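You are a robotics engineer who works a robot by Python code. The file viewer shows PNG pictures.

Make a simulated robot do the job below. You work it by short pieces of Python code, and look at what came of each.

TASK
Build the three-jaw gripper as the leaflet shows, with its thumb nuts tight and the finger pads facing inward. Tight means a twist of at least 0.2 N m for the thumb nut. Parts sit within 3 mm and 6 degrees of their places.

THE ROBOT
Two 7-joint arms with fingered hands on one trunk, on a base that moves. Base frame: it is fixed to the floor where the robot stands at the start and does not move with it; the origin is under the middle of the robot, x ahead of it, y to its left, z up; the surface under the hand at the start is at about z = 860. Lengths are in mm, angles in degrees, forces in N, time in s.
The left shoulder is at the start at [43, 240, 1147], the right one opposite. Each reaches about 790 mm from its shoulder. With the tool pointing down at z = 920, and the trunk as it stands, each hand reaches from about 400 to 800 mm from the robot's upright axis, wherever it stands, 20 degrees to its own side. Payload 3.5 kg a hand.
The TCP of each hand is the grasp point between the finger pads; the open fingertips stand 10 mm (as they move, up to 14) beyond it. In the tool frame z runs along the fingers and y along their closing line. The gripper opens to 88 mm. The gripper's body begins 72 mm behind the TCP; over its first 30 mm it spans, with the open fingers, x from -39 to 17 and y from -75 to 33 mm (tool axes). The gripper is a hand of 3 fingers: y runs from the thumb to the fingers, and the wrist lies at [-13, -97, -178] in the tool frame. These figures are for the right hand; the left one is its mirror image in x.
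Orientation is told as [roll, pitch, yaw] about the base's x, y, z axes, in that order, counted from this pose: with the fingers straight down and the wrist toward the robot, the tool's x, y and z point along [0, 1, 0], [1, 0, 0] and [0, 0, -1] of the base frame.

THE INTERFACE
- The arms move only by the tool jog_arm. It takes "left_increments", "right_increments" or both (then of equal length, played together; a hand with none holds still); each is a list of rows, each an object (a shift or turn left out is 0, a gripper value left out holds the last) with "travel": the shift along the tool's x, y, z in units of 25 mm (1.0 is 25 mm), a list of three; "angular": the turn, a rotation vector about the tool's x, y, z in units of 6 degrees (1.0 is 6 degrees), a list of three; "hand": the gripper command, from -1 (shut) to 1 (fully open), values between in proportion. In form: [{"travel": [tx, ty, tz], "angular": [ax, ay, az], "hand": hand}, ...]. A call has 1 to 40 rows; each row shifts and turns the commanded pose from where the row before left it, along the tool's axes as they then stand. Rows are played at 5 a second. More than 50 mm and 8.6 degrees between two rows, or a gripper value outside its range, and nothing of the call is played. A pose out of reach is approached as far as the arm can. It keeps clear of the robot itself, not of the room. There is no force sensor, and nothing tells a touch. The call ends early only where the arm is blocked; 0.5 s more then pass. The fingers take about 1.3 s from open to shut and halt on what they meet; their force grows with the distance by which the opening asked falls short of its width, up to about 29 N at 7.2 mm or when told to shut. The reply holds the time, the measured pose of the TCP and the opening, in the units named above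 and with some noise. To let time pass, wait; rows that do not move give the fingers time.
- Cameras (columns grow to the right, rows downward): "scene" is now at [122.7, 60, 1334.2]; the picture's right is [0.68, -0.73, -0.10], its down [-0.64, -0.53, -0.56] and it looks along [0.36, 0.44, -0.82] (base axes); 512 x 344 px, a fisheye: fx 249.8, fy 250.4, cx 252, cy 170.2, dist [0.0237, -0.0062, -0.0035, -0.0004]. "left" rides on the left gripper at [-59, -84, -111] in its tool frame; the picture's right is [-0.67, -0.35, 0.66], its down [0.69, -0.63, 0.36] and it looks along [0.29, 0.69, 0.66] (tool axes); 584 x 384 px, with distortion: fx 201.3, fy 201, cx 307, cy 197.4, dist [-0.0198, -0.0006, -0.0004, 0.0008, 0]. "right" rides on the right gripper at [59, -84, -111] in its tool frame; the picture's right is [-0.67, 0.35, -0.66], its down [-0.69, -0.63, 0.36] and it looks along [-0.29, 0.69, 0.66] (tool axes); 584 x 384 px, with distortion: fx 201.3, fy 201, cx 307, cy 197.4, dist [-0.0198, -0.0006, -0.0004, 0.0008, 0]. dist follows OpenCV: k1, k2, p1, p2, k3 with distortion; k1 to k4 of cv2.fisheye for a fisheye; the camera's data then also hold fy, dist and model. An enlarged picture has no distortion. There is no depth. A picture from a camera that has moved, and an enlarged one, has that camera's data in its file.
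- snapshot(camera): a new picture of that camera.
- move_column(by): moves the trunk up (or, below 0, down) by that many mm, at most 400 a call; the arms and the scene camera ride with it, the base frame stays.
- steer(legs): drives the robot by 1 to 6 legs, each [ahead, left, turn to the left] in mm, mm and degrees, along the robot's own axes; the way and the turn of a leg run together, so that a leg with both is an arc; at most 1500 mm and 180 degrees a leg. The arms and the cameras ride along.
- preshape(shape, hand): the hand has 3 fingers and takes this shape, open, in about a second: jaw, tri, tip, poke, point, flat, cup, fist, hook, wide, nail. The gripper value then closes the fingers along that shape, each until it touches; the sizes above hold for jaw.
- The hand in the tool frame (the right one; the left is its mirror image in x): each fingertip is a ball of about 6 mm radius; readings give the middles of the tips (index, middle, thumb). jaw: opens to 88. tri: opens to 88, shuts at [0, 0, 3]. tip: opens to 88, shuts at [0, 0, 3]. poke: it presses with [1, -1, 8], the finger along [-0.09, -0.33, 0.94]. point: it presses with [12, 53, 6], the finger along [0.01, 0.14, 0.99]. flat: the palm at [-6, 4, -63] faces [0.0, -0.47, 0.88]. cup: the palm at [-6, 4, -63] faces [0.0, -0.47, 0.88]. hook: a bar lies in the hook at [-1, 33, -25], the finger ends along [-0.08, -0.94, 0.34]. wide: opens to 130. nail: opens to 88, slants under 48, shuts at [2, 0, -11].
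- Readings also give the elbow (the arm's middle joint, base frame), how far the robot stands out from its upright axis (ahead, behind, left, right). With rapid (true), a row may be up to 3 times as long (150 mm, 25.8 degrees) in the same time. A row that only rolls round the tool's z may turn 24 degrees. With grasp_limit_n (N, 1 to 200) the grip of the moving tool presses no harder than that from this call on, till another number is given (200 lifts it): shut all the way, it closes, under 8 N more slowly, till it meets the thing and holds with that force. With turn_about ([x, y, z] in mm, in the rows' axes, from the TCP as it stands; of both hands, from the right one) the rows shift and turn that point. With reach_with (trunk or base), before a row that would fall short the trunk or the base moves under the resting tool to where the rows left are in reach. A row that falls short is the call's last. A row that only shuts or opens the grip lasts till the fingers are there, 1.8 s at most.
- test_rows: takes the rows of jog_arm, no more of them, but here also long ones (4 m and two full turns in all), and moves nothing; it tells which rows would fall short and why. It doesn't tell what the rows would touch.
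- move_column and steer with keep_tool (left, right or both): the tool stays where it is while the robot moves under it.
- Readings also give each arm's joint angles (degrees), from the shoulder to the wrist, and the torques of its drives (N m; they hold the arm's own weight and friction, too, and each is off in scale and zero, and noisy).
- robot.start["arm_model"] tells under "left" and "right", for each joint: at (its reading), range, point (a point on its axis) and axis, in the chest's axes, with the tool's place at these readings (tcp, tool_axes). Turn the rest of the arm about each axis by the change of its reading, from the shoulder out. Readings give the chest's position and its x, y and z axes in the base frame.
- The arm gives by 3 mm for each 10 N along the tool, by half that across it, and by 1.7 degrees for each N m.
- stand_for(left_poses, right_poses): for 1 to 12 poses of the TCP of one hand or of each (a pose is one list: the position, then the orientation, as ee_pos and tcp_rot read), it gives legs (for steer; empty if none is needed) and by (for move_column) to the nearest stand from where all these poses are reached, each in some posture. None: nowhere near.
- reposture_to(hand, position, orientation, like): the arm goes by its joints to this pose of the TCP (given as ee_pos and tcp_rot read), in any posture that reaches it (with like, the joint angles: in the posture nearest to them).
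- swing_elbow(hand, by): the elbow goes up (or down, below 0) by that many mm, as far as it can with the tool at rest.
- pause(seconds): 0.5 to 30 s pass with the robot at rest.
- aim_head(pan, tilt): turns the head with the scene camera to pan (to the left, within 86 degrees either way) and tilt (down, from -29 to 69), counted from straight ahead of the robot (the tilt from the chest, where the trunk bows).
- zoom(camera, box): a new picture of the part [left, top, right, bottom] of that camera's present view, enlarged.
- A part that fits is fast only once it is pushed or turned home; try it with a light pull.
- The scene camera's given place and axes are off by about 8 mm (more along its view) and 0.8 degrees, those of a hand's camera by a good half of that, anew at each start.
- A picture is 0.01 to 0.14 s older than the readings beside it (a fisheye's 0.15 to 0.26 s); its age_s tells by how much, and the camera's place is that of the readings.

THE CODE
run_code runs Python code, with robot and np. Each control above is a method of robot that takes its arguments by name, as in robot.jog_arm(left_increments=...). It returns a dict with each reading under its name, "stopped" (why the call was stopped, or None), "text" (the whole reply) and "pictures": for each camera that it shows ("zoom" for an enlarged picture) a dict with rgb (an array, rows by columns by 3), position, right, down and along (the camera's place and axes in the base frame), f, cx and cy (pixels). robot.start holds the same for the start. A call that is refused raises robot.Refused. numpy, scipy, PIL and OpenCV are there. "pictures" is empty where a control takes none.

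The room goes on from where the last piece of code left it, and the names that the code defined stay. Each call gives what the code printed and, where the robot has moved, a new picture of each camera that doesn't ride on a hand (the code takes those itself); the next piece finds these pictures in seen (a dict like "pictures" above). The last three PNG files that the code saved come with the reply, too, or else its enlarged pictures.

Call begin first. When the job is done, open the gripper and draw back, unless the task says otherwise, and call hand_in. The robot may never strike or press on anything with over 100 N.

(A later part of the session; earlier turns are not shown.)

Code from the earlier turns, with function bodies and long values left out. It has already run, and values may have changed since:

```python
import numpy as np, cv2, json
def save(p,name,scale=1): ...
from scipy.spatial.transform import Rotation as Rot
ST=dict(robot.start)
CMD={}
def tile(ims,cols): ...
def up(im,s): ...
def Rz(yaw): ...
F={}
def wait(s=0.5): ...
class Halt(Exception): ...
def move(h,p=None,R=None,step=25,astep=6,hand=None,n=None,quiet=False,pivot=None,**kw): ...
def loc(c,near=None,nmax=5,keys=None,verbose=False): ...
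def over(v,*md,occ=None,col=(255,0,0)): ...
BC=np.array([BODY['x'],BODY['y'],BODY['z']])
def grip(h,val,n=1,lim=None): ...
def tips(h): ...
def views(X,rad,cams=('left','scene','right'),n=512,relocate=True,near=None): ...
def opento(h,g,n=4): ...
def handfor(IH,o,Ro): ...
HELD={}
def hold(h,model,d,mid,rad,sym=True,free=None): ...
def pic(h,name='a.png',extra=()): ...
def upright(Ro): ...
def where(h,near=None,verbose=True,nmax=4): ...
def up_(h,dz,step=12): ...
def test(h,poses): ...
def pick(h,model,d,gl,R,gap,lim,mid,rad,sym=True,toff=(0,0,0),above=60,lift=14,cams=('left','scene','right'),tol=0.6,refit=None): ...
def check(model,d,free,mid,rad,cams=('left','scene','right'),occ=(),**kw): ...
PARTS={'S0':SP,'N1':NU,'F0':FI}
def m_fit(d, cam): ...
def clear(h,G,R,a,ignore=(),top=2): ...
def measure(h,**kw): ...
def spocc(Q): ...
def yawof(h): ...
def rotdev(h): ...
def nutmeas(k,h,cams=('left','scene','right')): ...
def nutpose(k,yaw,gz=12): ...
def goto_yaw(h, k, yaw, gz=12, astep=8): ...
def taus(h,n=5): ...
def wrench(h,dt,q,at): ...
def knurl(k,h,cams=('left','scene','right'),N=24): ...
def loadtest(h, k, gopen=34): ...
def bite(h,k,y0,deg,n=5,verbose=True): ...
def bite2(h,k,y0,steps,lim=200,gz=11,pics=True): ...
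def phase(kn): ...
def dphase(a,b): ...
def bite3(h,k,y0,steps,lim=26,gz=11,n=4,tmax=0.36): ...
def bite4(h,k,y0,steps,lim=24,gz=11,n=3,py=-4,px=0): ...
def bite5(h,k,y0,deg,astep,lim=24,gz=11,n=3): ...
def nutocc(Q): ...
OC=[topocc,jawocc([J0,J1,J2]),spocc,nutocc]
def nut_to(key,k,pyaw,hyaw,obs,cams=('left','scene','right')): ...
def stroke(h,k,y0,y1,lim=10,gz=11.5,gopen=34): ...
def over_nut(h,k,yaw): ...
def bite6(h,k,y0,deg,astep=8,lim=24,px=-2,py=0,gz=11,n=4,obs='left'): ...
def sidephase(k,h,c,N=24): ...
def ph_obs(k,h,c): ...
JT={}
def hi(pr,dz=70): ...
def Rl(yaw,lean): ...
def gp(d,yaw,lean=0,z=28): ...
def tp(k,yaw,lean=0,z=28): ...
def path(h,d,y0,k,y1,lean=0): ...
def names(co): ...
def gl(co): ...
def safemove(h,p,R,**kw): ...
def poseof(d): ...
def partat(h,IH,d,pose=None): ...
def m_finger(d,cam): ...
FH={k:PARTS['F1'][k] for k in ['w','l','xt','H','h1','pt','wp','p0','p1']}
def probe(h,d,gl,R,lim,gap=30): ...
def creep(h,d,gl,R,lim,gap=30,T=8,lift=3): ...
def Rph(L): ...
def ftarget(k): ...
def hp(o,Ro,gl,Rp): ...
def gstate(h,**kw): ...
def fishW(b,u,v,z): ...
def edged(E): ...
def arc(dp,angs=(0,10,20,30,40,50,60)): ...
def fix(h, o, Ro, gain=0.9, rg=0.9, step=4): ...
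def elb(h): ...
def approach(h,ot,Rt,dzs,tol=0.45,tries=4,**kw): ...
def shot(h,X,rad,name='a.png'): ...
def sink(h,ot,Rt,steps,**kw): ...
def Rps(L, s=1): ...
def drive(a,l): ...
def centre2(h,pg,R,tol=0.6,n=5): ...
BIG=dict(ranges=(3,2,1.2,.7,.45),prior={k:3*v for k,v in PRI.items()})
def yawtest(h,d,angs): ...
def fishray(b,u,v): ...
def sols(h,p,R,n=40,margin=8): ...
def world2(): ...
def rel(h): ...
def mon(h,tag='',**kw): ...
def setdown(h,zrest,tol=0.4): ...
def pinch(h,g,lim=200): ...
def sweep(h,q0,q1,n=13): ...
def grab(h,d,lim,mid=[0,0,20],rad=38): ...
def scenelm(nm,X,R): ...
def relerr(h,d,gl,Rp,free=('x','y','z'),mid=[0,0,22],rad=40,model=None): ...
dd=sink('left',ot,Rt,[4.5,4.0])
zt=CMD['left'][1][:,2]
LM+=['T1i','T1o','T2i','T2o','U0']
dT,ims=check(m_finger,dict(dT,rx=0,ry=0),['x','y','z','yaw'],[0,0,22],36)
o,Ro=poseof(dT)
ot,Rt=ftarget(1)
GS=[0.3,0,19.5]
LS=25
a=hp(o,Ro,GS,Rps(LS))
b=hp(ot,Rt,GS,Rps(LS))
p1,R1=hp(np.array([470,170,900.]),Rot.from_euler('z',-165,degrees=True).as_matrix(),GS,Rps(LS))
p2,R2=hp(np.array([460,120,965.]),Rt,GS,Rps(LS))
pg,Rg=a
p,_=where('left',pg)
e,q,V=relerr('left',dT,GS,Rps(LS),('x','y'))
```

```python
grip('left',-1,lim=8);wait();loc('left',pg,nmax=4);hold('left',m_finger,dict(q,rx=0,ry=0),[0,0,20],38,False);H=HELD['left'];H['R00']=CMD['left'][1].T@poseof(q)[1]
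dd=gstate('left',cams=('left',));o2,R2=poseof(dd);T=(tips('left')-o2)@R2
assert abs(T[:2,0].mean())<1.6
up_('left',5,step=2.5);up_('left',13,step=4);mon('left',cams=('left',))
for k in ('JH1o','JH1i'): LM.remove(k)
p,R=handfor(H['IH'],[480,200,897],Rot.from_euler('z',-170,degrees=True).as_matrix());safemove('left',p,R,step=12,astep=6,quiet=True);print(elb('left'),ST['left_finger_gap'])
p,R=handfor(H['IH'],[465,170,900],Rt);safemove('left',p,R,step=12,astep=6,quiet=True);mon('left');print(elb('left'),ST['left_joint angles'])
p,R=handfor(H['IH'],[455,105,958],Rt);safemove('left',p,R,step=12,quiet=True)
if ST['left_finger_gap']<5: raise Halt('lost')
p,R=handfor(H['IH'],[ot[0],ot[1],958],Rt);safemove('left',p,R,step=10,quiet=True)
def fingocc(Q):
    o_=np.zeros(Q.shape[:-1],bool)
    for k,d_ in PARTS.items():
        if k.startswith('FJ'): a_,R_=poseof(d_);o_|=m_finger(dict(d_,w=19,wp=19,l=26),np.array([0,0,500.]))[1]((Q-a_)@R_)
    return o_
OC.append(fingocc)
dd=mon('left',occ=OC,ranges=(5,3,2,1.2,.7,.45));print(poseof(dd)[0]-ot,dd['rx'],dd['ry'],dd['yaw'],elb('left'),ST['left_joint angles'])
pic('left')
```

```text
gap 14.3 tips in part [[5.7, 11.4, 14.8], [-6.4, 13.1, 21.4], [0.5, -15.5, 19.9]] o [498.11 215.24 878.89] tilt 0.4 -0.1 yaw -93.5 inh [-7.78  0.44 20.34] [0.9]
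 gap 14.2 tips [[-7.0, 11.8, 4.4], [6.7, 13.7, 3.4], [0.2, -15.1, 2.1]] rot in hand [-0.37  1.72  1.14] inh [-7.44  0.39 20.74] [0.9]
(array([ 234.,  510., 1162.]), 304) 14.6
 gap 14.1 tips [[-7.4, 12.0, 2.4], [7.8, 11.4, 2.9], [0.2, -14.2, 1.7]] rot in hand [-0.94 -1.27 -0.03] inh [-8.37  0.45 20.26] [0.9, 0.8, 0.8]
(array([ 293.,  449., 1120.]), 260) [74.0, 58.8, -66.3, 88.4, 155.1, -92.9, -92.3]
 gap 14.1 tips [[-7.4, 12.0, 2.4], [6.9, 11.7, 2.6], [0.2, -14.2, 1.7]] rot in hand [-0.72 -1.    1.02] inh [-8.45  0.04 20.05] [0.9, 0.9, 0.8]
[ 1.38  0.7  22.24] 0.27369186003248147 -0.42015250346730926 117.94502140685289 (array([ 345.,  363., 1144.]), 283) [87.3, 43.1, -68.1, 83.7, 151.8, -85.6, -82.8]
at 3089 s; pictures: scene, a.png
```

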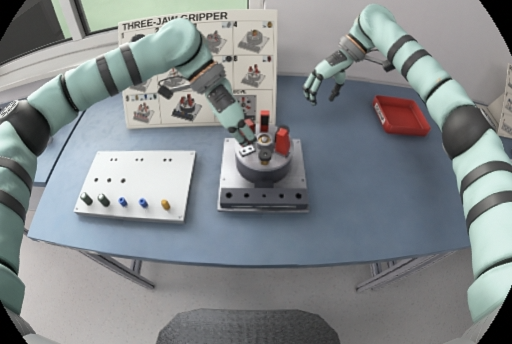

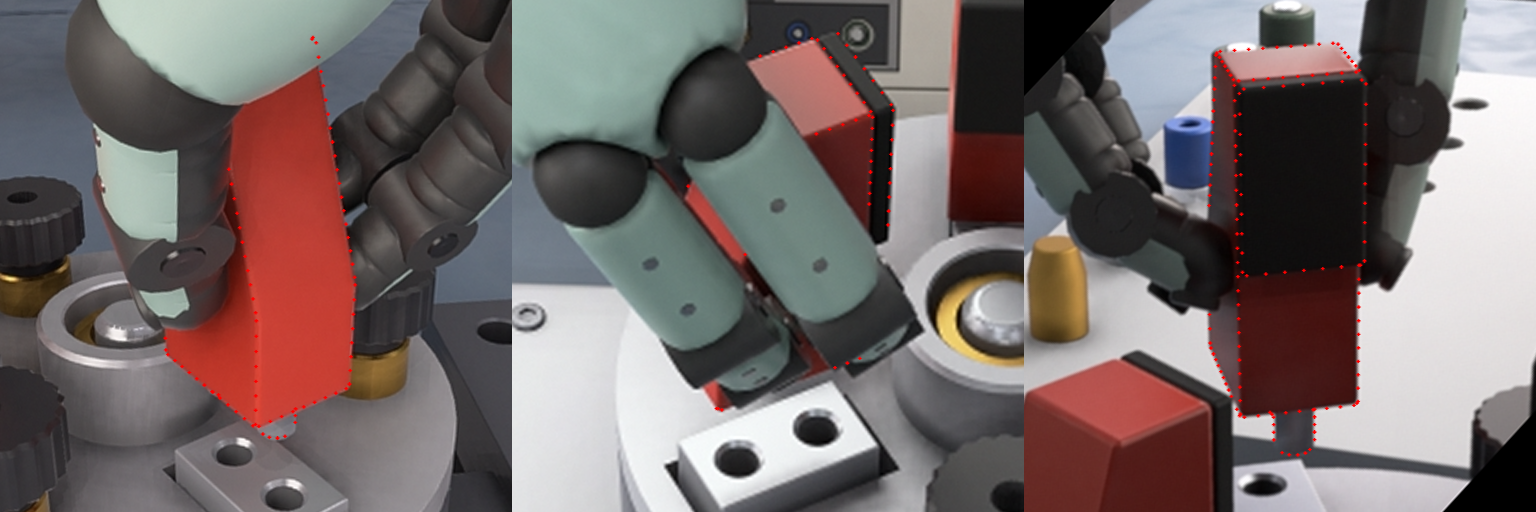

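```python
dd=approach('left',ot,Rt,[15,10.5],tol=0.55,tries=4,occ=OC)
shot('left',ot+[0,0,10],24)
```

```text
dz 15 err [ 1.32 -1.1   0.97] rot [ 0.33 -0.27 -0.74] inh [-8.48  0.13 20.08] gap 14.1 [0.9, 0.8, 0.9]
dz 10.5 err [ 1.02  0.79 -0.5 ] rot [ 0.3  -0.38 -0.54] inh [-8.67  0.03 20.15] gap 14.1 [0.9, 0.8, 0.8]
dz 10.5 err [ 0.73 -0.15  0.19] rot [ 0.01 -0.24 -0.55] inh [-8.62  0.04 20.11] gap 14.1 [1.0, 0.9, 0.7]
dz 10.5 err [-0.95 -0.42  0.13] rot [-0.22  0.1   1.68] inh [-9.   -0.09 19.81] gap 15.2 [0.9, 0.9, 0.8]
dz 10.5 err [-1.08 -1.42 -0.74] rot [-0.67  1.11  0.44] inh [-8.78  0.28 20.28] gap 13.4 [1.0, 0.8, 0.8]
at 3094 s; pictures: scene, a.png
```

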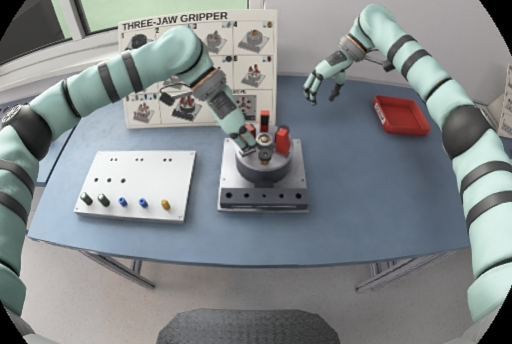

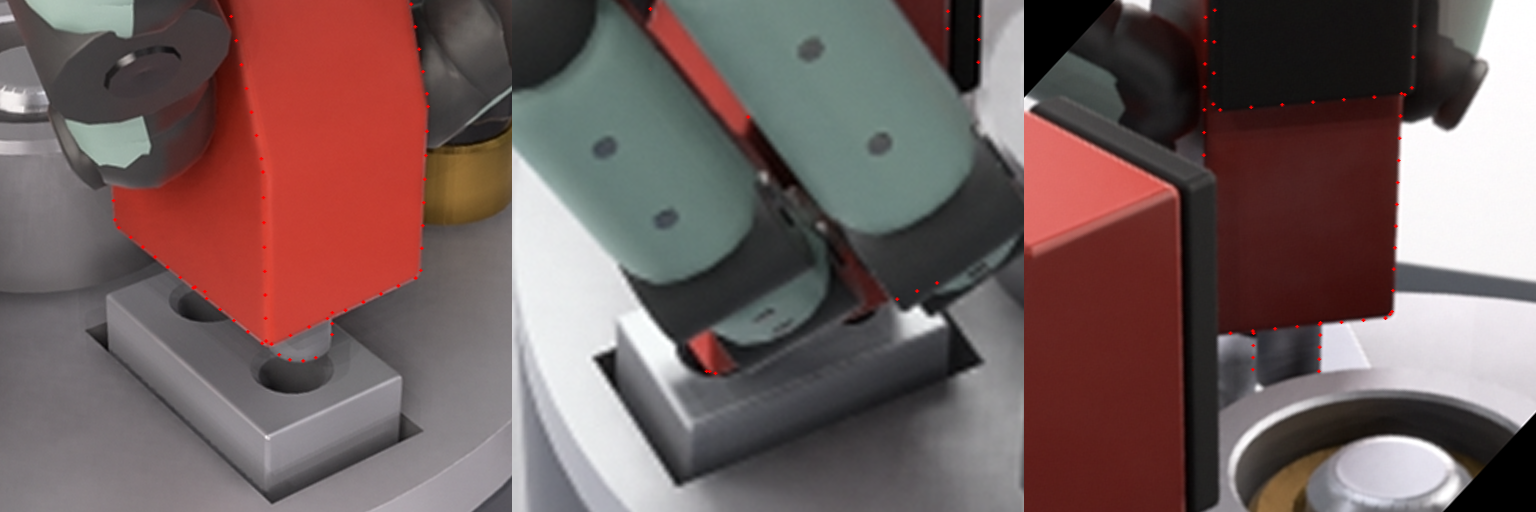

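```python
dd=approach('left',ot,Rt,[10.2],tol=0.6,tries=6,occ=OC);o2,R2=poseof(dd)
if np.linalg.norm((o2+R2@[0,0,-7]-ot)[:2])<0.7: dd=sink('left',ot,Rt,[4.5,3.0],occ=OC)
shot('left',ot+[0,0,10],24)
```

```text
dz 10.2 err [-0.19 -0.7  -0.09] rot [-0.6   0.4  -0.49] inh [-8.84  0.1  20.01] gap 13.4 [0.9, 0.7, 0.8]
dz 10.2 err [-0.44  0.5   0.38] rot [ 0.05  0.76 -0.18] inh [-8.91  0.13 20.09] gap 13.4 [1.0, 0.8, 0.8]
dz 10.2 err [ 0.02  0.9  -0.14] rot [ 0.05  0.11 -0.42] inh [-8.83  0.19 20.22] gap 13.4 [1.0, 0.8, 0.8]
dz 10.2 err [ 1.16 -0.91  0.49] rot [ 0.18 -1.17 -0.75] inh [-8.21 -0.1  20.04] gap 13.4 [0.9, 0.9, 0.7]
dz 10.2 err [ 0.46 -0.26 -0.2 ] rot [ 0.17 -1.27 -0.8 ] inh [-8.12  0.01 20.26] gap 13.1 [0.9, 0.9, 0.8]
down 4.5 went 4.7 off [0.01 0.25 5.27] rot [-0.11  0.74 -0.96] inh [-8.9   0.28 19.98] gap 13.4 [0.9, 0.9, 0.8]
down 3.0 went 3.7 off [-0.3  -0.4   1.58] rot [-1.05  0.26  0.78] inh [-8.8   0.43 20.23] gap 13.8 [1.0, 0.9, 0.8]
at 3102 s; pictures: scene, a.png
```

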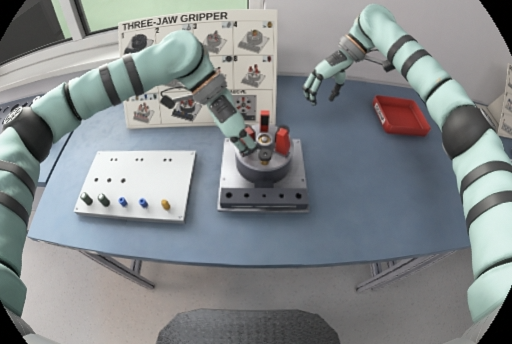

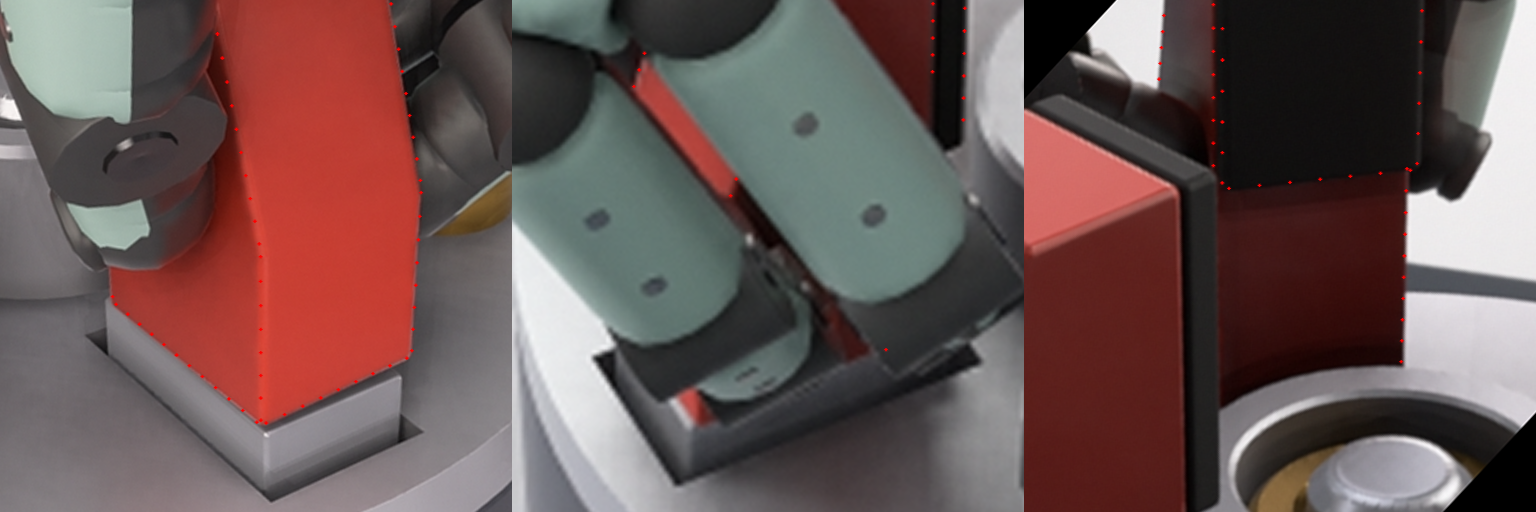

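```python
dd=sink('left',ot,Rt,[1.4],occ=OC)
opento('left',25,n=3);wait()
move('left',CMD['left'][0]-CMD['left'][1][:,2]*8,step=3,quiet=True);opento('left',32,n=2)
move('left',CMD['left'][0]-CMD['left'][1][:,2]*25+[0,0,15],step=8,quiet=True)
safemove('left',(450,130,1010),Rl(-120,15),quiet=True);safemove('left',(470,190,1000),Rz(-55),quiet=True);print(elb('left'))
I=[];OC.remove(fingocc)
for k in (1,0,2):
    ot,Rt=ftarget(k);d_,ims=check(m_finger,dict(FH,Lp=0,x=ot[0],y=ot[1],z=ot[2]+.4,yaw=JT[k][1],rx=0,ry=0),['x','y','z','rx','ry','yaw'],[0,0,22],36,occ=OC,ranges=(2,1.2,.7,.45));print(k,poseof(d_)[0]-ot,'r',np.linalg.norm((poseof(d_)[0]-BC)[:2]));PARTS['FJ%d'%k]=d_;I+=ims
OC.append(fingocc)
save(tile(I,3),'a.png')
```

```text
down 1.4 went 1.0 off [ 0.06 -0.57  0.57] rot [-0.77  0.15 -0.36] inh [-8.45  0.61 20.04] gap 14.4 [0.8, 0.9, 0.9]
(array([ 242.,  491., 1244.]), 385)
{'x': 476.94, 'y': 28.82, 'z': 936.72, 'rx': -0.14, 'ry': 0.17, 'yaw': 118.05} inliers [(100, 109), (130, 148), (110, 137)]
1 [ 0.08 -0.24  0.6 ] r 42.25726942466694
{'x': 539.19, 'y': -8.88, 'z': 936.78, 'rx': -0.42, 'ry': -0.52, 'yaw': -1.41} inliers [(105, 136), (141, 150), (117, 146)]
0 [-0.09  0.13  0.66] r 42.073902734099356
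{'x': 475.24, 'y': -44.44, 'z': 936.58, 'rx': -0.9, 'ry': -0.16, 'yaw': -123.45} inliers [(108, 136), (104, 148), (104, 146)]
2 [-0.61 -0.17  0.46] r 42.23881563951129
at 3114 s; pictures: scene, a.png
```

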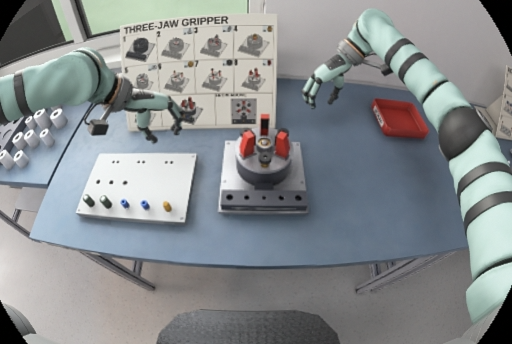

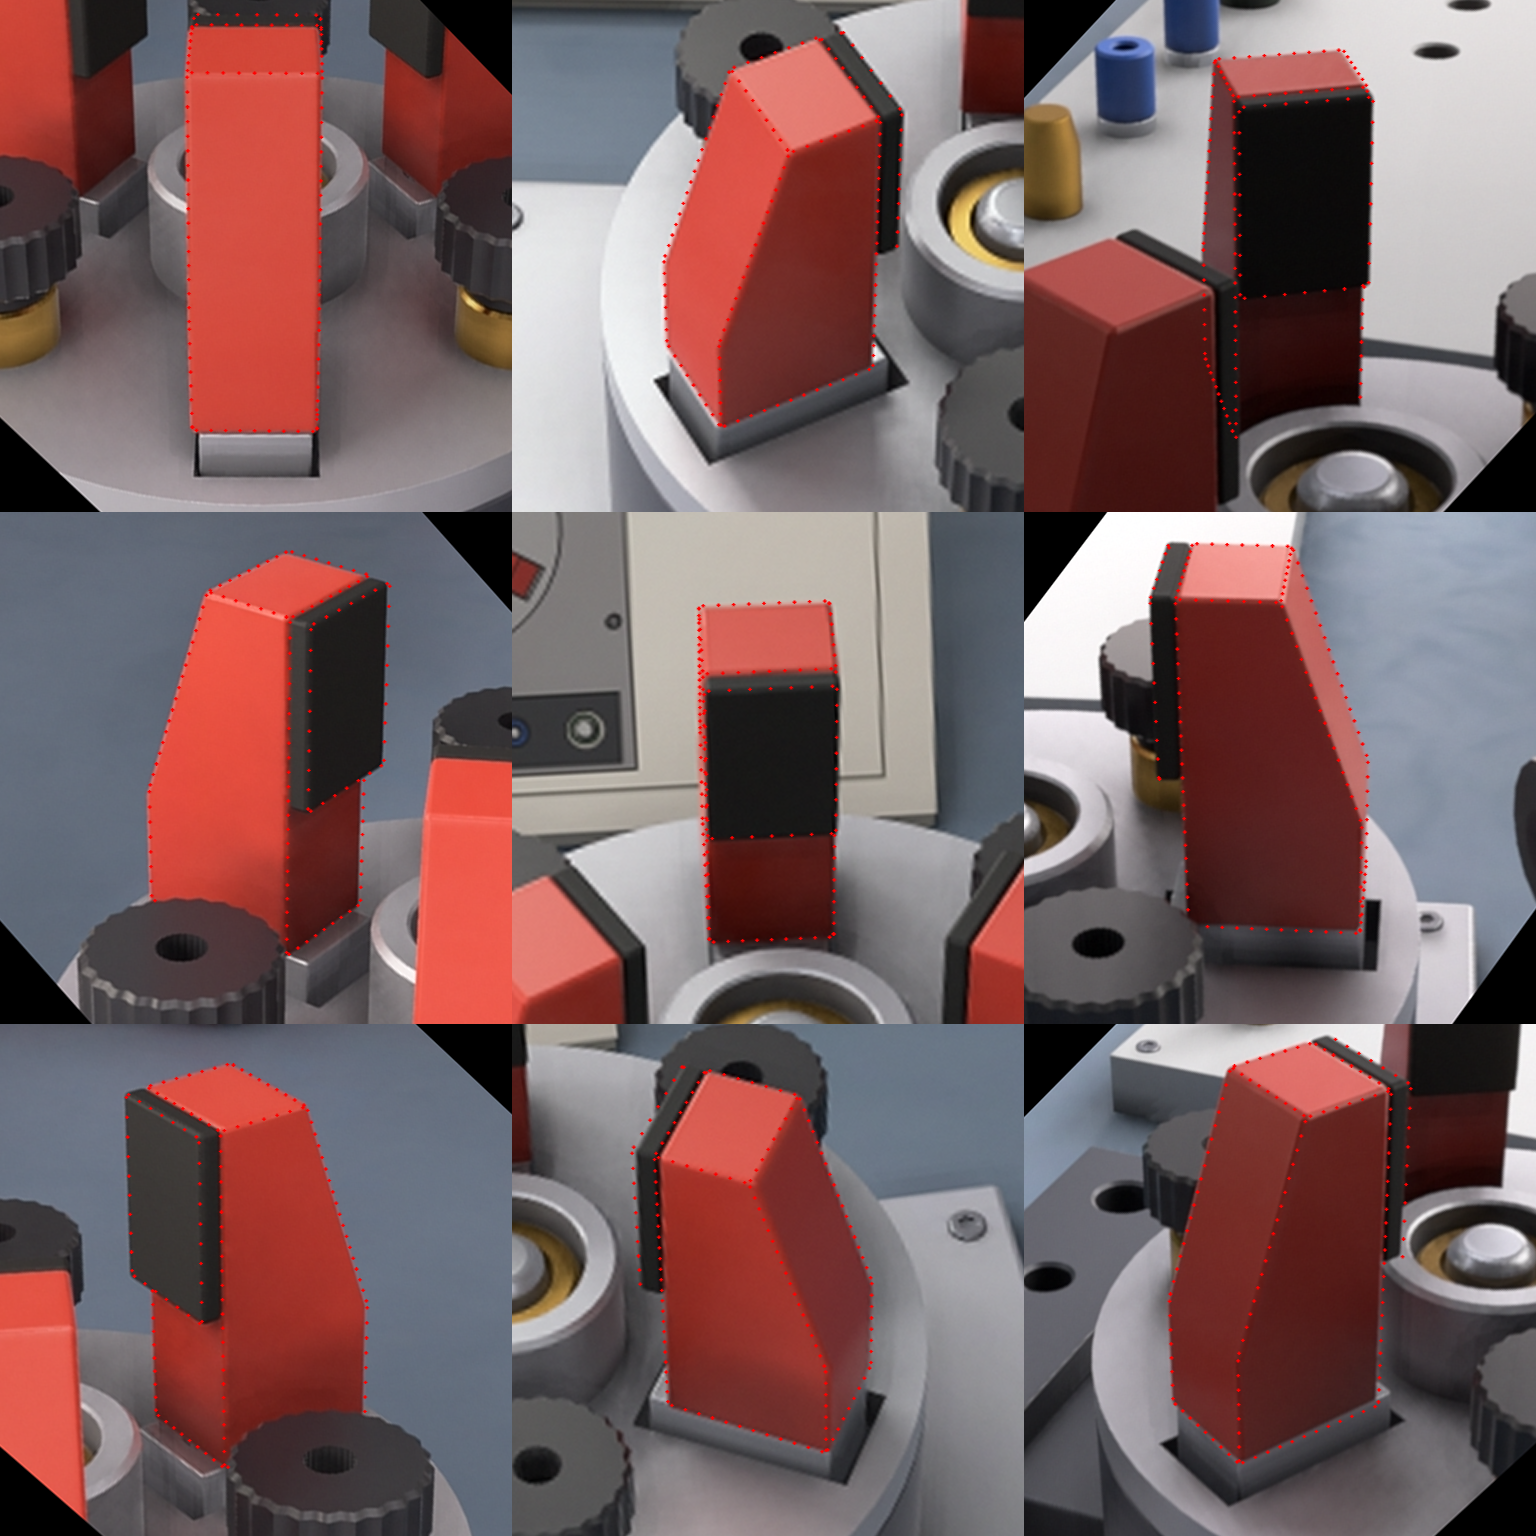

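```python
print({k:{a:round(b_,2) for a,b_ in PARTS[k].items() if a!='_inl'} for k in ['Y','B0','G0']})
PLAN=[('Y','H2',11),('B0','H3',13),('B1','H1',13),('G0','H4',17),('G1','H0',17)]
sav=dict(PARTS)
for key,hk,gz in PLAN:
    d=PARTS[key];out=[]
    for y in range(20,-140,-15):
        c1=clear('left',poseof(d)[0]+[0,0,gz],Rz(y),d['R']+11.5,ignore=(key,'tray','bench'),top=1)[0];c2=clear('left',F[hk]+[0,0,gz],Rz(y),d['R']+9.5,ignore=(key,'manifold','bench'),top=1)[0];out.append((y,c1[1],c2))
    print(key,hk,out);PARTS[key]=dict(d,x=F[hk][0],y=F[hk][1],z=F[hk][2])
PARTS.clear();PARTS.update(sav)
z1=robot.zoom(camera='scene',box=[122,92,162,128])['pictures']['zoom']['rgb'];save(up(z1,2),'a.png')
```

```text
{'Y': {'z': 878.1, 'Ls': 0, 'rs': 4, 'x': 373.7, 'y': 194.26, 'R': 7.53, 'h1': 15.43, 'rt': 5.22, 'H': 24.27, 'rk': 0, 'Hk': 0}, 'B0': {'z': 878.1, 'Ls': 0, 'rs': 4, 'x': 374.67, 'y': 244.57, 'R': 7.43, 'h1': 20.84, 'rt': 6.74, 'H': 21.72, 'rk': 3.65, 'Hk': np.float64(21.97)}, 'G0': {'z': 878.1, 'Ls': 0, 'rs': 4, 'x': 376.47, 'y': 344.62, 'R': 9.4, 'h1': 28.22, 'rt': 8.34, 'H': 29.07, 'rk': 4.78, 'Hk': 30.15}}
Y H2 [(20, 25.0, ('cover', -2.1)), (5, 30.9, ('cover', -1.8)), (-10, 36.3, ('cover', -2.1)), (-25, 31.2, ('cover', -1.8)), (-40, 24.5, ('cover', 1.9)), (-55, 17.9, ('cover', 8.2)), (-70, 12.5, ('cover', 16.3)), (-85, 9.4, ('cover', 25.1)), (-100, 9.8, ('cover', 30.9)), (-115, 13.4, ('cover', 24.3)), (-130, 19.1, ('cover', 17.6))]
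B0 H3 [(20, 24.9, ('cover', 4.9)), (5, 30.8, ('cover', 3.8)), (-10, 36.1, ('cover', 5.0)), (-25, 31.1, ('cover', 9.2)), (-40, 24.7, ('Y', 12.2)), (-55, 18.4, ('Y', 6.1)), (-70, 13.1, ('Y', 0.7)), (-85, 10.1, ('Y', -2.7)), (-100, 10.5, ('Y', -2.3)), (-115, 13.9, ('Y', 1.6)), (-130, 19.5, ('Y', 7.2))]
B1 H1 [(20, 22.7, ('cover', 8.2)), (5, 28.6, ('cover', 4.5)), (-10, 33.9, ('cover', 3.9)), (-25, 28.5, ('cover', 4.4)), (-40, 21.6, ('cover', 3.9)), (-55, 14.8, ('Y', -3.0)), (-70, 9.0, ('Y', -8.1)), (-85, 5.8, ('Y', -7.0)), (-100, 6.2, ('Y', -7.3)), (-115, 10.1, ('Y', -7.5)), (-130, 16.1, ('Y', -1.6))]
G0 H4 [(20, 23.2, ('B0', 12.3)), (5, 29.4, ('B0', 17.5)), (-10, 35.1, ('B0', 22.7)), (-25, 29.1, ('B0', 18.3)), (-40, 21.9, ('B0', 12.8)), (-55, 14.8, ('B0', 7.0)), (-70, 8.7, ('B0', 1.9)), (-85, 5.1, ('B0', -1.1)), (-100, 5.5, ('B0', -0.8)), (-115, 9.6, ('B0', 2.8)), (-130, 16.0, ('B0', 8.1))]
G1 H0 [(20, 205.9, ('B1', 19.3)), (5, 206.2, ('B1', 21.8)), (-10, 205.9, ('B1', 16.6)), (-25, 206.2, ('B1', 11.3)), (-40, 208.4, ('B1', 5.0)), (-55, 212.2, ('B1', -1.9)), (-70, 217.4, ('B1', -6.0)), (-85, 222.0, ('B1', -5.1)), (-100, 226.6, ('B1', -5.4)), (-115, 222.1, ('B1', -5.6)), (-130, 218.0, ('B1', -0.7))]
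at 3114 s; pictures: a.png
```

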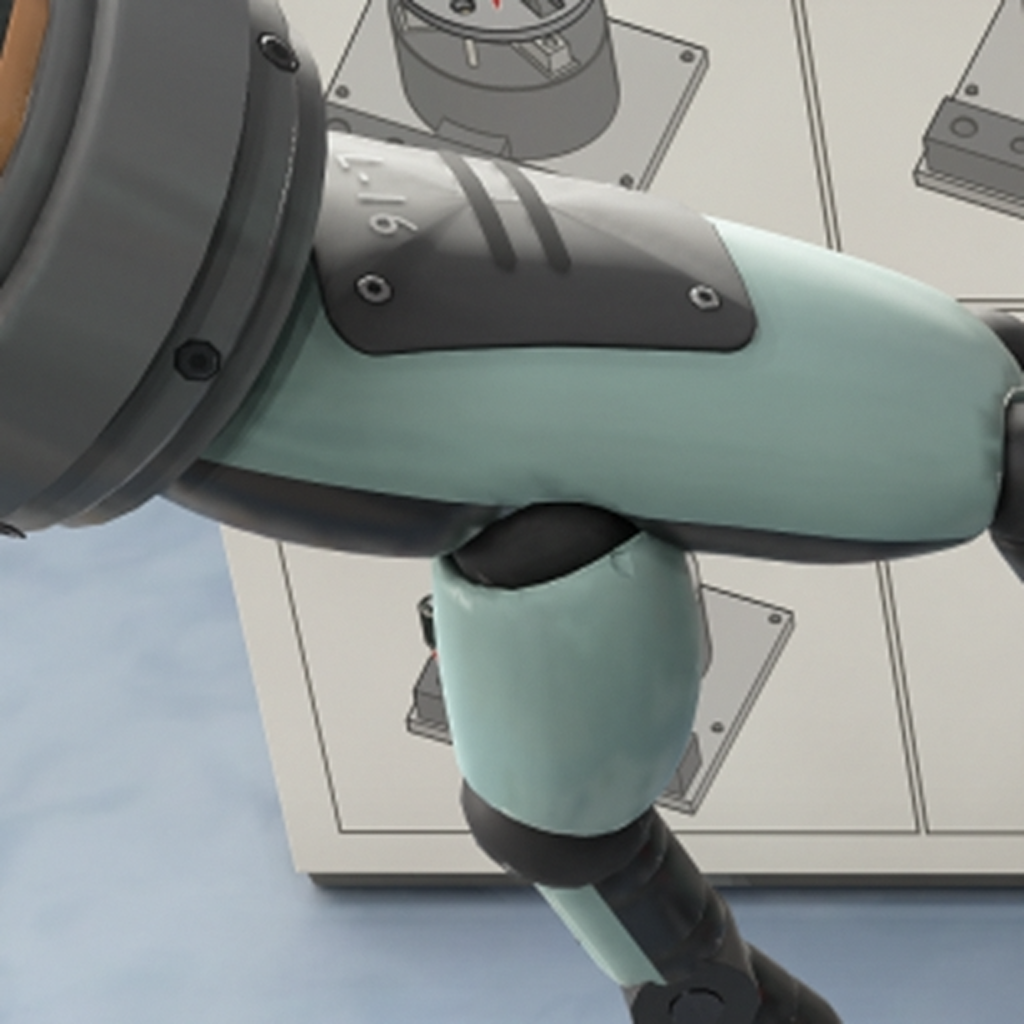

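```python
safemove('right',(480,-190,1000),Rz(85),quiet=True);safemove('right',(440,-190,925),Rz(78),quiet=True);print(elb('right'))
safemove('left',(400,300,990),Rz(-30),quiet=True);print(elb('left'))
z1=robot.zoom(camera='scene',box=[124,94,162,128])['pictures']['zoom']['rgb'];save(up(z1,2),'b.png')
def fitpick(key,pyaw,gz,lim=7):
    d=PARTS[key];Hh=max(d['H'],d['Hk'])
    d,ims=check(m_fit,d,['x','y'],[0,0,Hh/2],Hh*0.85,cams=('left','scene'));PARTS[key]=d
    pick('left',m_fit,d,[0,0,gz],Rz(pyaw),2*d['R']+11,lim,[0,0,Hh/2-3],Hh*0.6+10,sym=True,toff=(0,1,0),above=55,lift=0,refit=['x','y'],cams=('left','scene'))
    print(elb('left'));return measure('left')
dd=fitpick('B1',-25,13);pic('left')
```

```text
(array([ 207., -465., 1103.]), 247)
(array([ 113.,  545., 1251.]), 423)
{'x': 375.88, 'y': 294.37} inliers [(56, 124), (108, 125)]
{'x': 376.05, 'y': 294.29} inliers [(114, 125), (110, 125)]
grasp err [-0.3   0.81 -0.23] tries 4 bias [ 0.26  1.14 -0.25]
gap 7.5 tips [[-7.0, 7.9, 3.8], [8.6, 8.1, 4.4], [0.0, -12.6, 2.5]]
(array([ 138.,  547., 1220.]), 384)
part [374.85 294.46 878.61] tilt -1.7 -1.5 yaw 0.0 inh [-0.78 -0.03 15.29] hand-cmd [0.36 1.45 0.15] [(65, 82), (86, 98), (75, 98)] gap 7.5
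at 3130 s; pictures: scene, b.png, a.png
```

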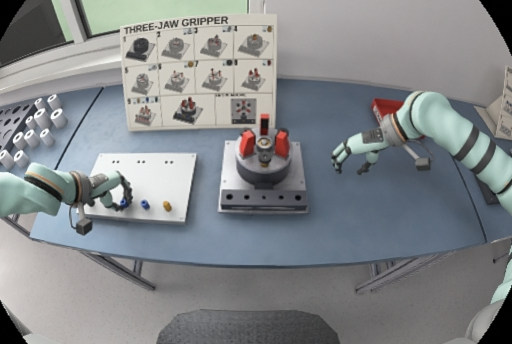

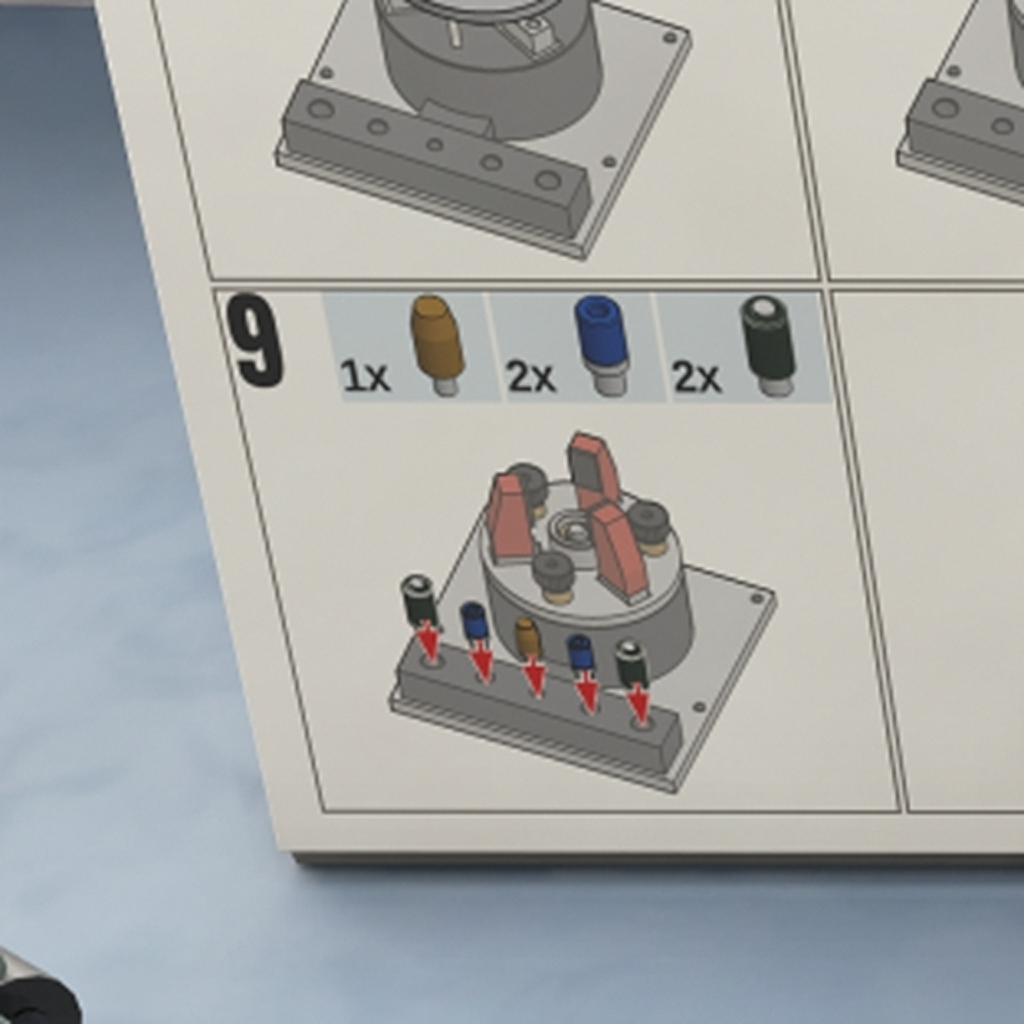

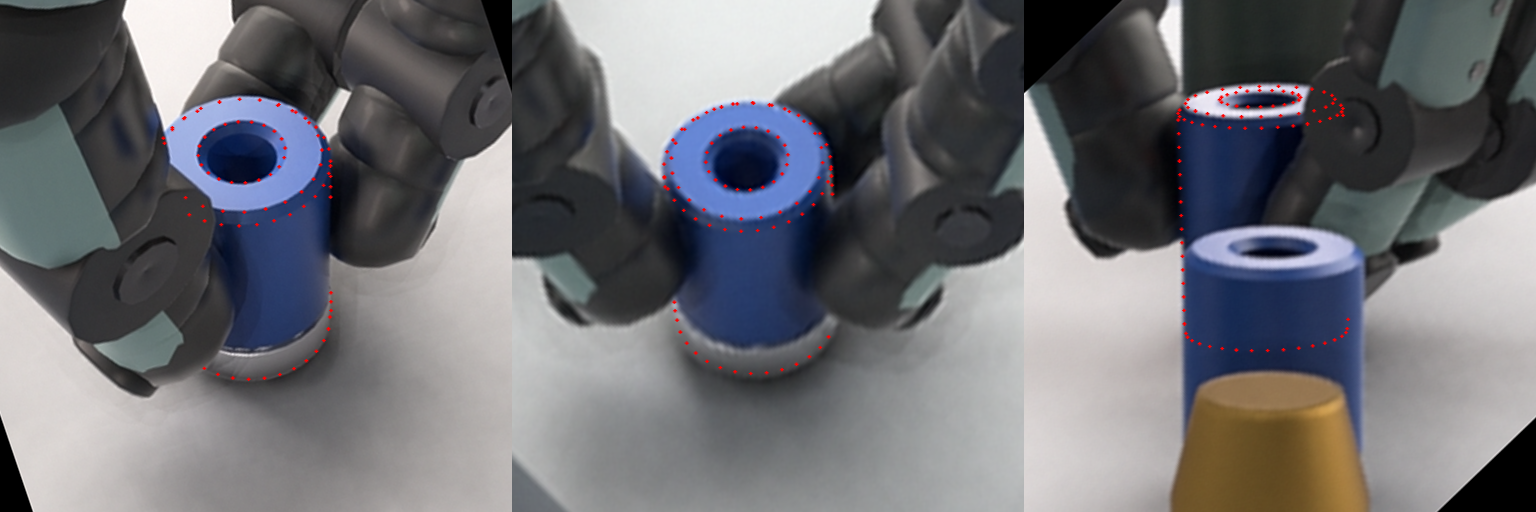

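```python
def mon2(h,**kw):
    dd=measure(h,verbose=False,**dict(BIG,**kw));H=HELD[h]
    print('o',poseof(dd)[0],'tilt %.1f %.1f'%(dd['rx'],dd['ry']),'gap',ST[h+'_finger_gap'],ST[h+'_fingertips'],'inh',H['IH'][0],[round(a/max(b_,1),1) for a,b_ in dd['_inl']])
    if ST[h+'_finger_gap']<1.0: raise Halt('lost?')
    return dd
CM=('left','scene')
up_('left',6,step=2);mon2('left',cams=CM);up_('left',12,step=3);mon2('left',cams=CM);up_('left',22,step=5);dd=mon2('left')
V=views(poseof(dd)[0]+[0,0,2],22);save(tile([over(v,(m_fit,dict(dd,Ls=10,rs=5))) for v in V],3),'a.png')
```

```text
o [375.12 293.81 883.82] tilt -1.6 -0.4 gap 7.4 [[-7.0, 7.9, 3.8], [8.6, 8.1, 4.4], [0.3, -13.0, 2.9]] inh [-1.11 -0.7  14.8 ] [0.8, 0.9]
o [375.47 293.98 896.1 ] tilt -1.5 -2.6 gap 7.3 [[-7.0, 7.9, 3.8], [8.6, 8.1, 4.4], [0.7, -12.9, 1.9]] inh [-0.21  0.52 15.4 ] [0.6, 0.8]
o [375.61 293.93 918.74] tilt -0.7 1.3 gap 7.7 [[-7.0, 7.9, 3.8], [7.0, 8.2, 3.2], [0.2, -12.2, 1.7]] inh [-0.91 -0.74 15.36] [0.8, 0.8, 0.7]
at 3135 s; pictures: scene, a.png
```

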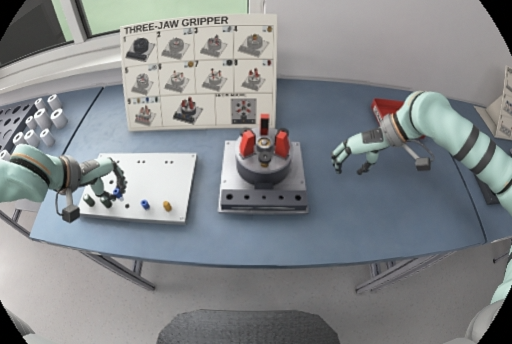

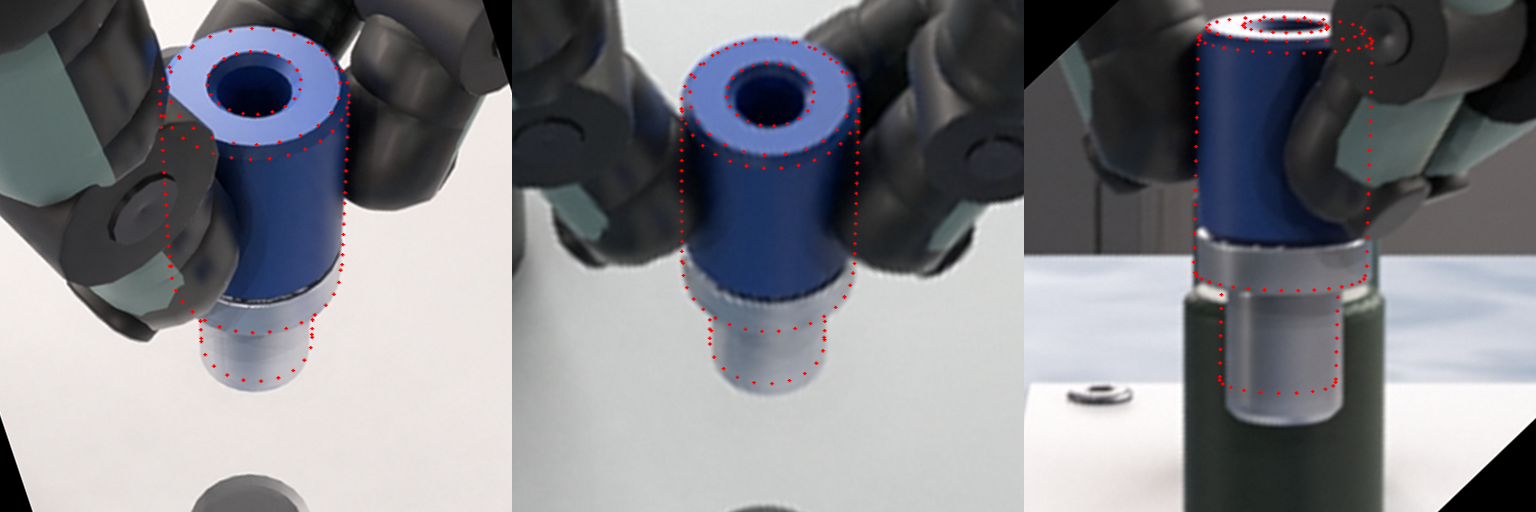

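```python
def approach2(h,ot,dzs,Ls,tol=0.45,tries=5,**kw):
    H=HELD[h]
    for dz in dzs:
        for t in range(tries if dz==dzs[-1] else 1):
            oc,Rc=poseof(H['d']);tip=oc+Rc@[0,0,-Ls];Ru=upright(Rc);rg=.5 if t==0 else .25
            Q=Rot.from_rotvec(rg*Rot.from_matrix(Ru@Rc.T).as_rotvec()).as_matrix();p0,Ra=CMD[h];piv=H['IH'][0]+H['IH'][1]@[0,0,-Ls];c=p0+Ra@piv
            dlt=(ot+[0,0,dz-Ls]-tip)*[.55,.55,1 if t==0 else .6];move(h,c+dlt+Q@(p0-c),Q@Ra,step=3,astep=2,quiet=True,pivot=piv)
            dd=measure(h,verbose=False,**kw);o2,R2=poseof(dd);e=o2+R2@[0,0,-Ls]-(ot+[0,0,dz-Ls]);tl=np.degrees(np.arccos(R2[2,2]))
            print('dz',dz,'err',e,'tilt %.1f %.1f'%(dd['rx'],dd['ry']),'inh',H['IH'][0],'gap',ST[h+'_finger_gap'],[round(a/max(b_,1),1) for a,b_ in dd['_inl']])
            if np.linalg.norm(e[:2])<tol and tl<2.2: break
    return np.linalg.norm(e[:2])<tol+.15 and tl<2.8
def fitcarry(key,hk,hyaw,Ls,rs,zs=926):
    H=HELD['left'];H['d'].update(Ls=Ls,rs=rs);del PARTS[key]
    if hk in LM: LM.remove(hk)
    ot=F[hk].copy();cur=poseof(H['d'])[0];up_('left',zs-cur[2],step=6)
    Rh=Rz(hyaw);p,R=handfor(H['IH'],[ot[0],ot[1],zs],upright(Rh@H['IH'][1]));safemove('left',p,R,step=12,astep=4,quiet=True);print(elb('left'))
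    dd=mon2('left',occ=OC,ranges=(4,3,2,1.2,.7,.45));return ot
ot=fitcarry('B1','H1',-65,12,5.0)
ok=approach2('left',ot,[19,14.3],12,occ=OC);print(ok)
shot('left',ot+[0,0,10],22)
```

```text
(array([ 324.,  394., 1212.]), 351)
o [396.25  29.41 925.19] tilt 1.3 0.0 gap 7.5 [[-6.7, 8.2, 3.6], [7.8, 7.5, 4.3], [0.2, -12.2, 1.7]] inh [-0.37 -0.64 15.58] [0.9, 0.9, 0.7]
dz 19 err [ 0.42 -0.93 -0.42] tilt -0.2 2.4 inh [-0.81 -0.63 15.79] gap 8.6 [0.8, 0.6, 0.8]
dz 14.3 err [-0.28 -0.54  0.76] tilt -1.6 0.8 inh [-1.25 -1.18 15.05] gap 8.6 [0.9, 0.8, 0.7]
dz 14.3 err [-0.15  0.15  0.45] tilt -0.9 0.6 inh [-1.25 -1.07 15.06] gap 8.6 [0.9, 0.8, 0.6]
True
at 3146 s; pictures: scene, a.png
```

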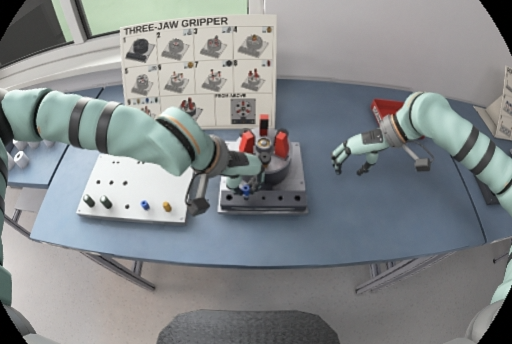

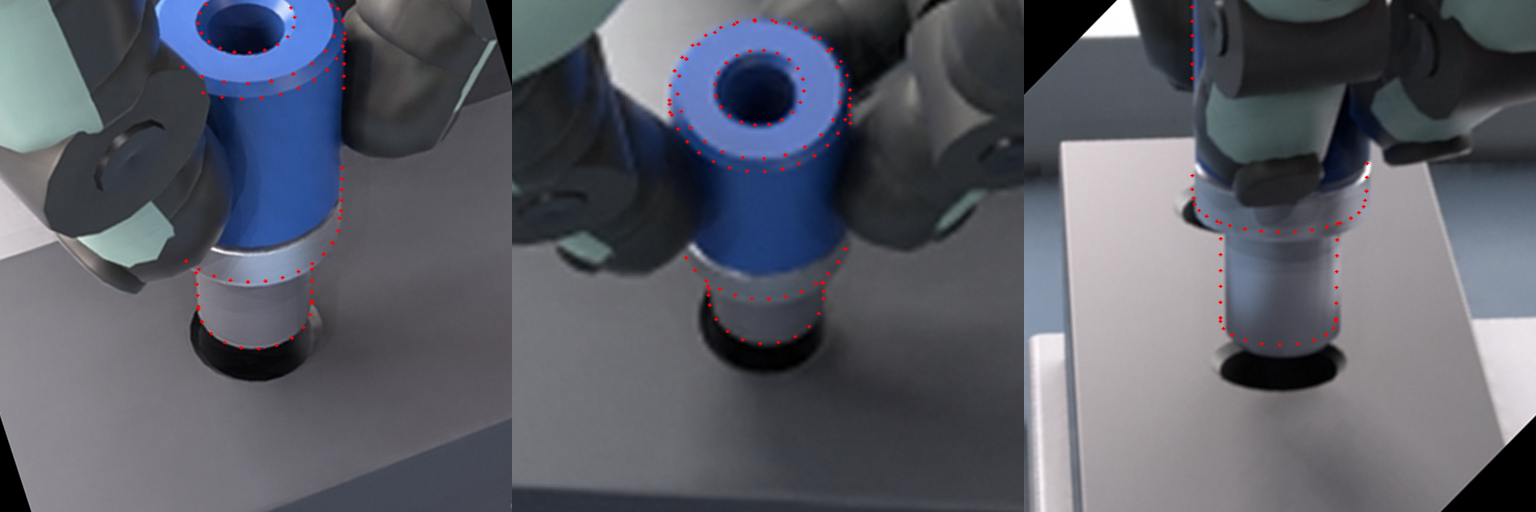

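```python
def sink2(h,ot,steps,**kw):
    for s in steps:
        z0=HELD[h]['d']['z'];s=min(s,z0-ot[2]+0.6);up_(h,-s,step=1.5);dd=measure(h,verbose=False,**kw)
        print('down %.1f went %.1f'%(s,z0-dd['z']),'off',poseof(dd)[0]-ot,'tilt %.1f %.1f'%(dd['rx'],dd['ry']),'inh',HELD[h]['IH'][0],'gap',ST[h+'_finger_gap'],[round(a/max(b_,1),1) for a,b_ in dd['_inl']])
        if dd['z']-ot[2]<0.6: return True
        if z0-dd['z']<s-1.7: print('LAG');return False
    return False
ok=sink2('left',ot,[4.5,4,4,4,2],occ=OC);print(ok)
shot('left',ot+[0,0,10],22)
```

```text
down 4.5 went 3.4 off [-1.28  1.   11.31] tilt -1.4 -0.9 inh [-0.95 -0.85 15.02] gap 8.6 [0.8, 0.8, 0.7]
down 4.0 went 4.2 off [-0.7   0.14  7.16] tilt -0.4 -0.9 inh [-1.07 -0.58 14.09] gap 8.5 [0.9, 0.8, 0.6]
down 4.0 went 1.1 off [-1.15  0.18  6.01] tilt 0.0 -1.6 inh [-0.82 -0.56 13.52] gap 8.9 [0.9, 0.9, 0.6]
LAG
False
at 3150 s; pictures: scene, a.png
```

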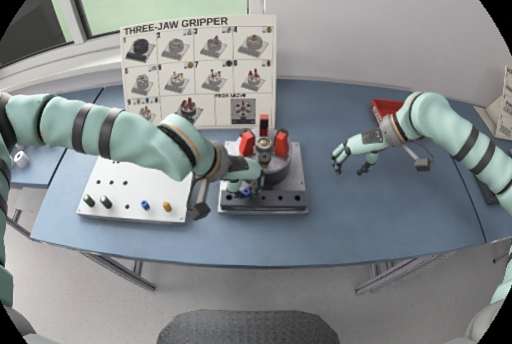

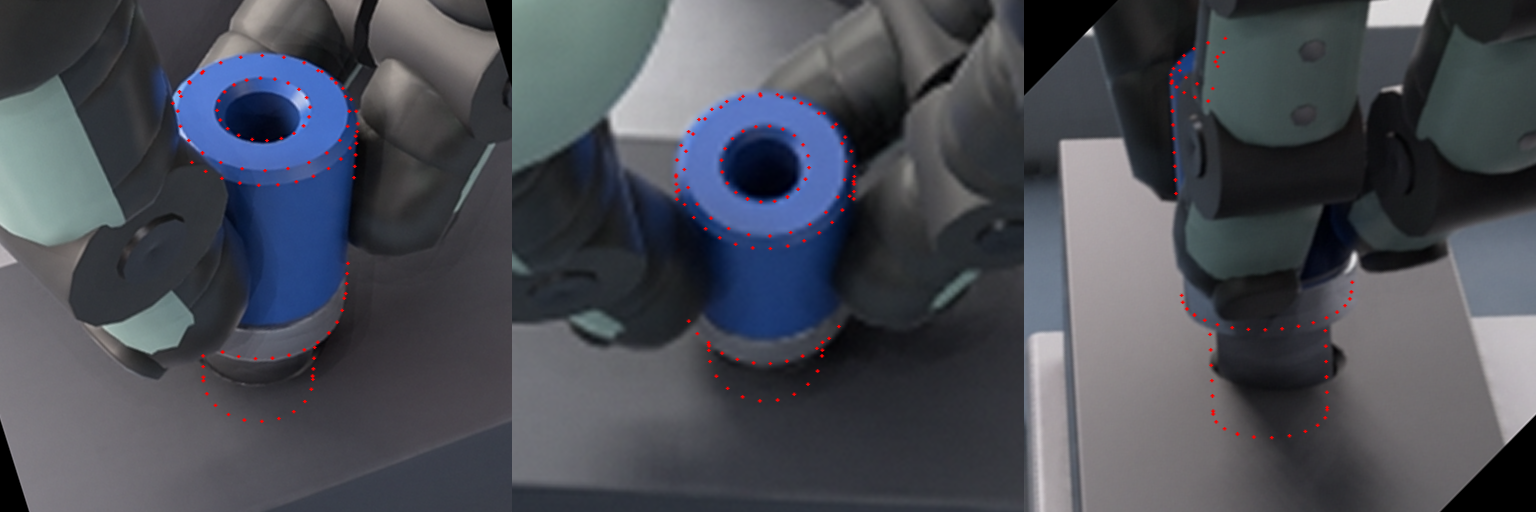

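```python
move('left',CMD['left'][0]+[1.6,-0.2,0.5],step=1,quiet=True);dd=mon2('left',occ=OC)
ok=sink2('left',ot,[2.5,2.5,2.5],occ=OC);print(ok)
shot('left',ot+[0,0,10],22)
```

```text
o [393.91  28.89 899.96] tilt -0.3 0.6 gap 9.0 [[-7.6, 8.4, 3.4], [7.7, 6.7, 2.7], [0.2, -12.2, 1.7]] inh [-1.39 -0.8  13.21] [0.8, 0.9, 0.6]
down 2.5 went 0.2 off [-0.8  -0.07  5.59] tilt 1.7 -0.2 inh [-0.99 -1.1  12.9 ] gap 9.0 [0.8, 0.9, 0.6]
LAG
False
at 3152 s; pictures: scene, a.png
```

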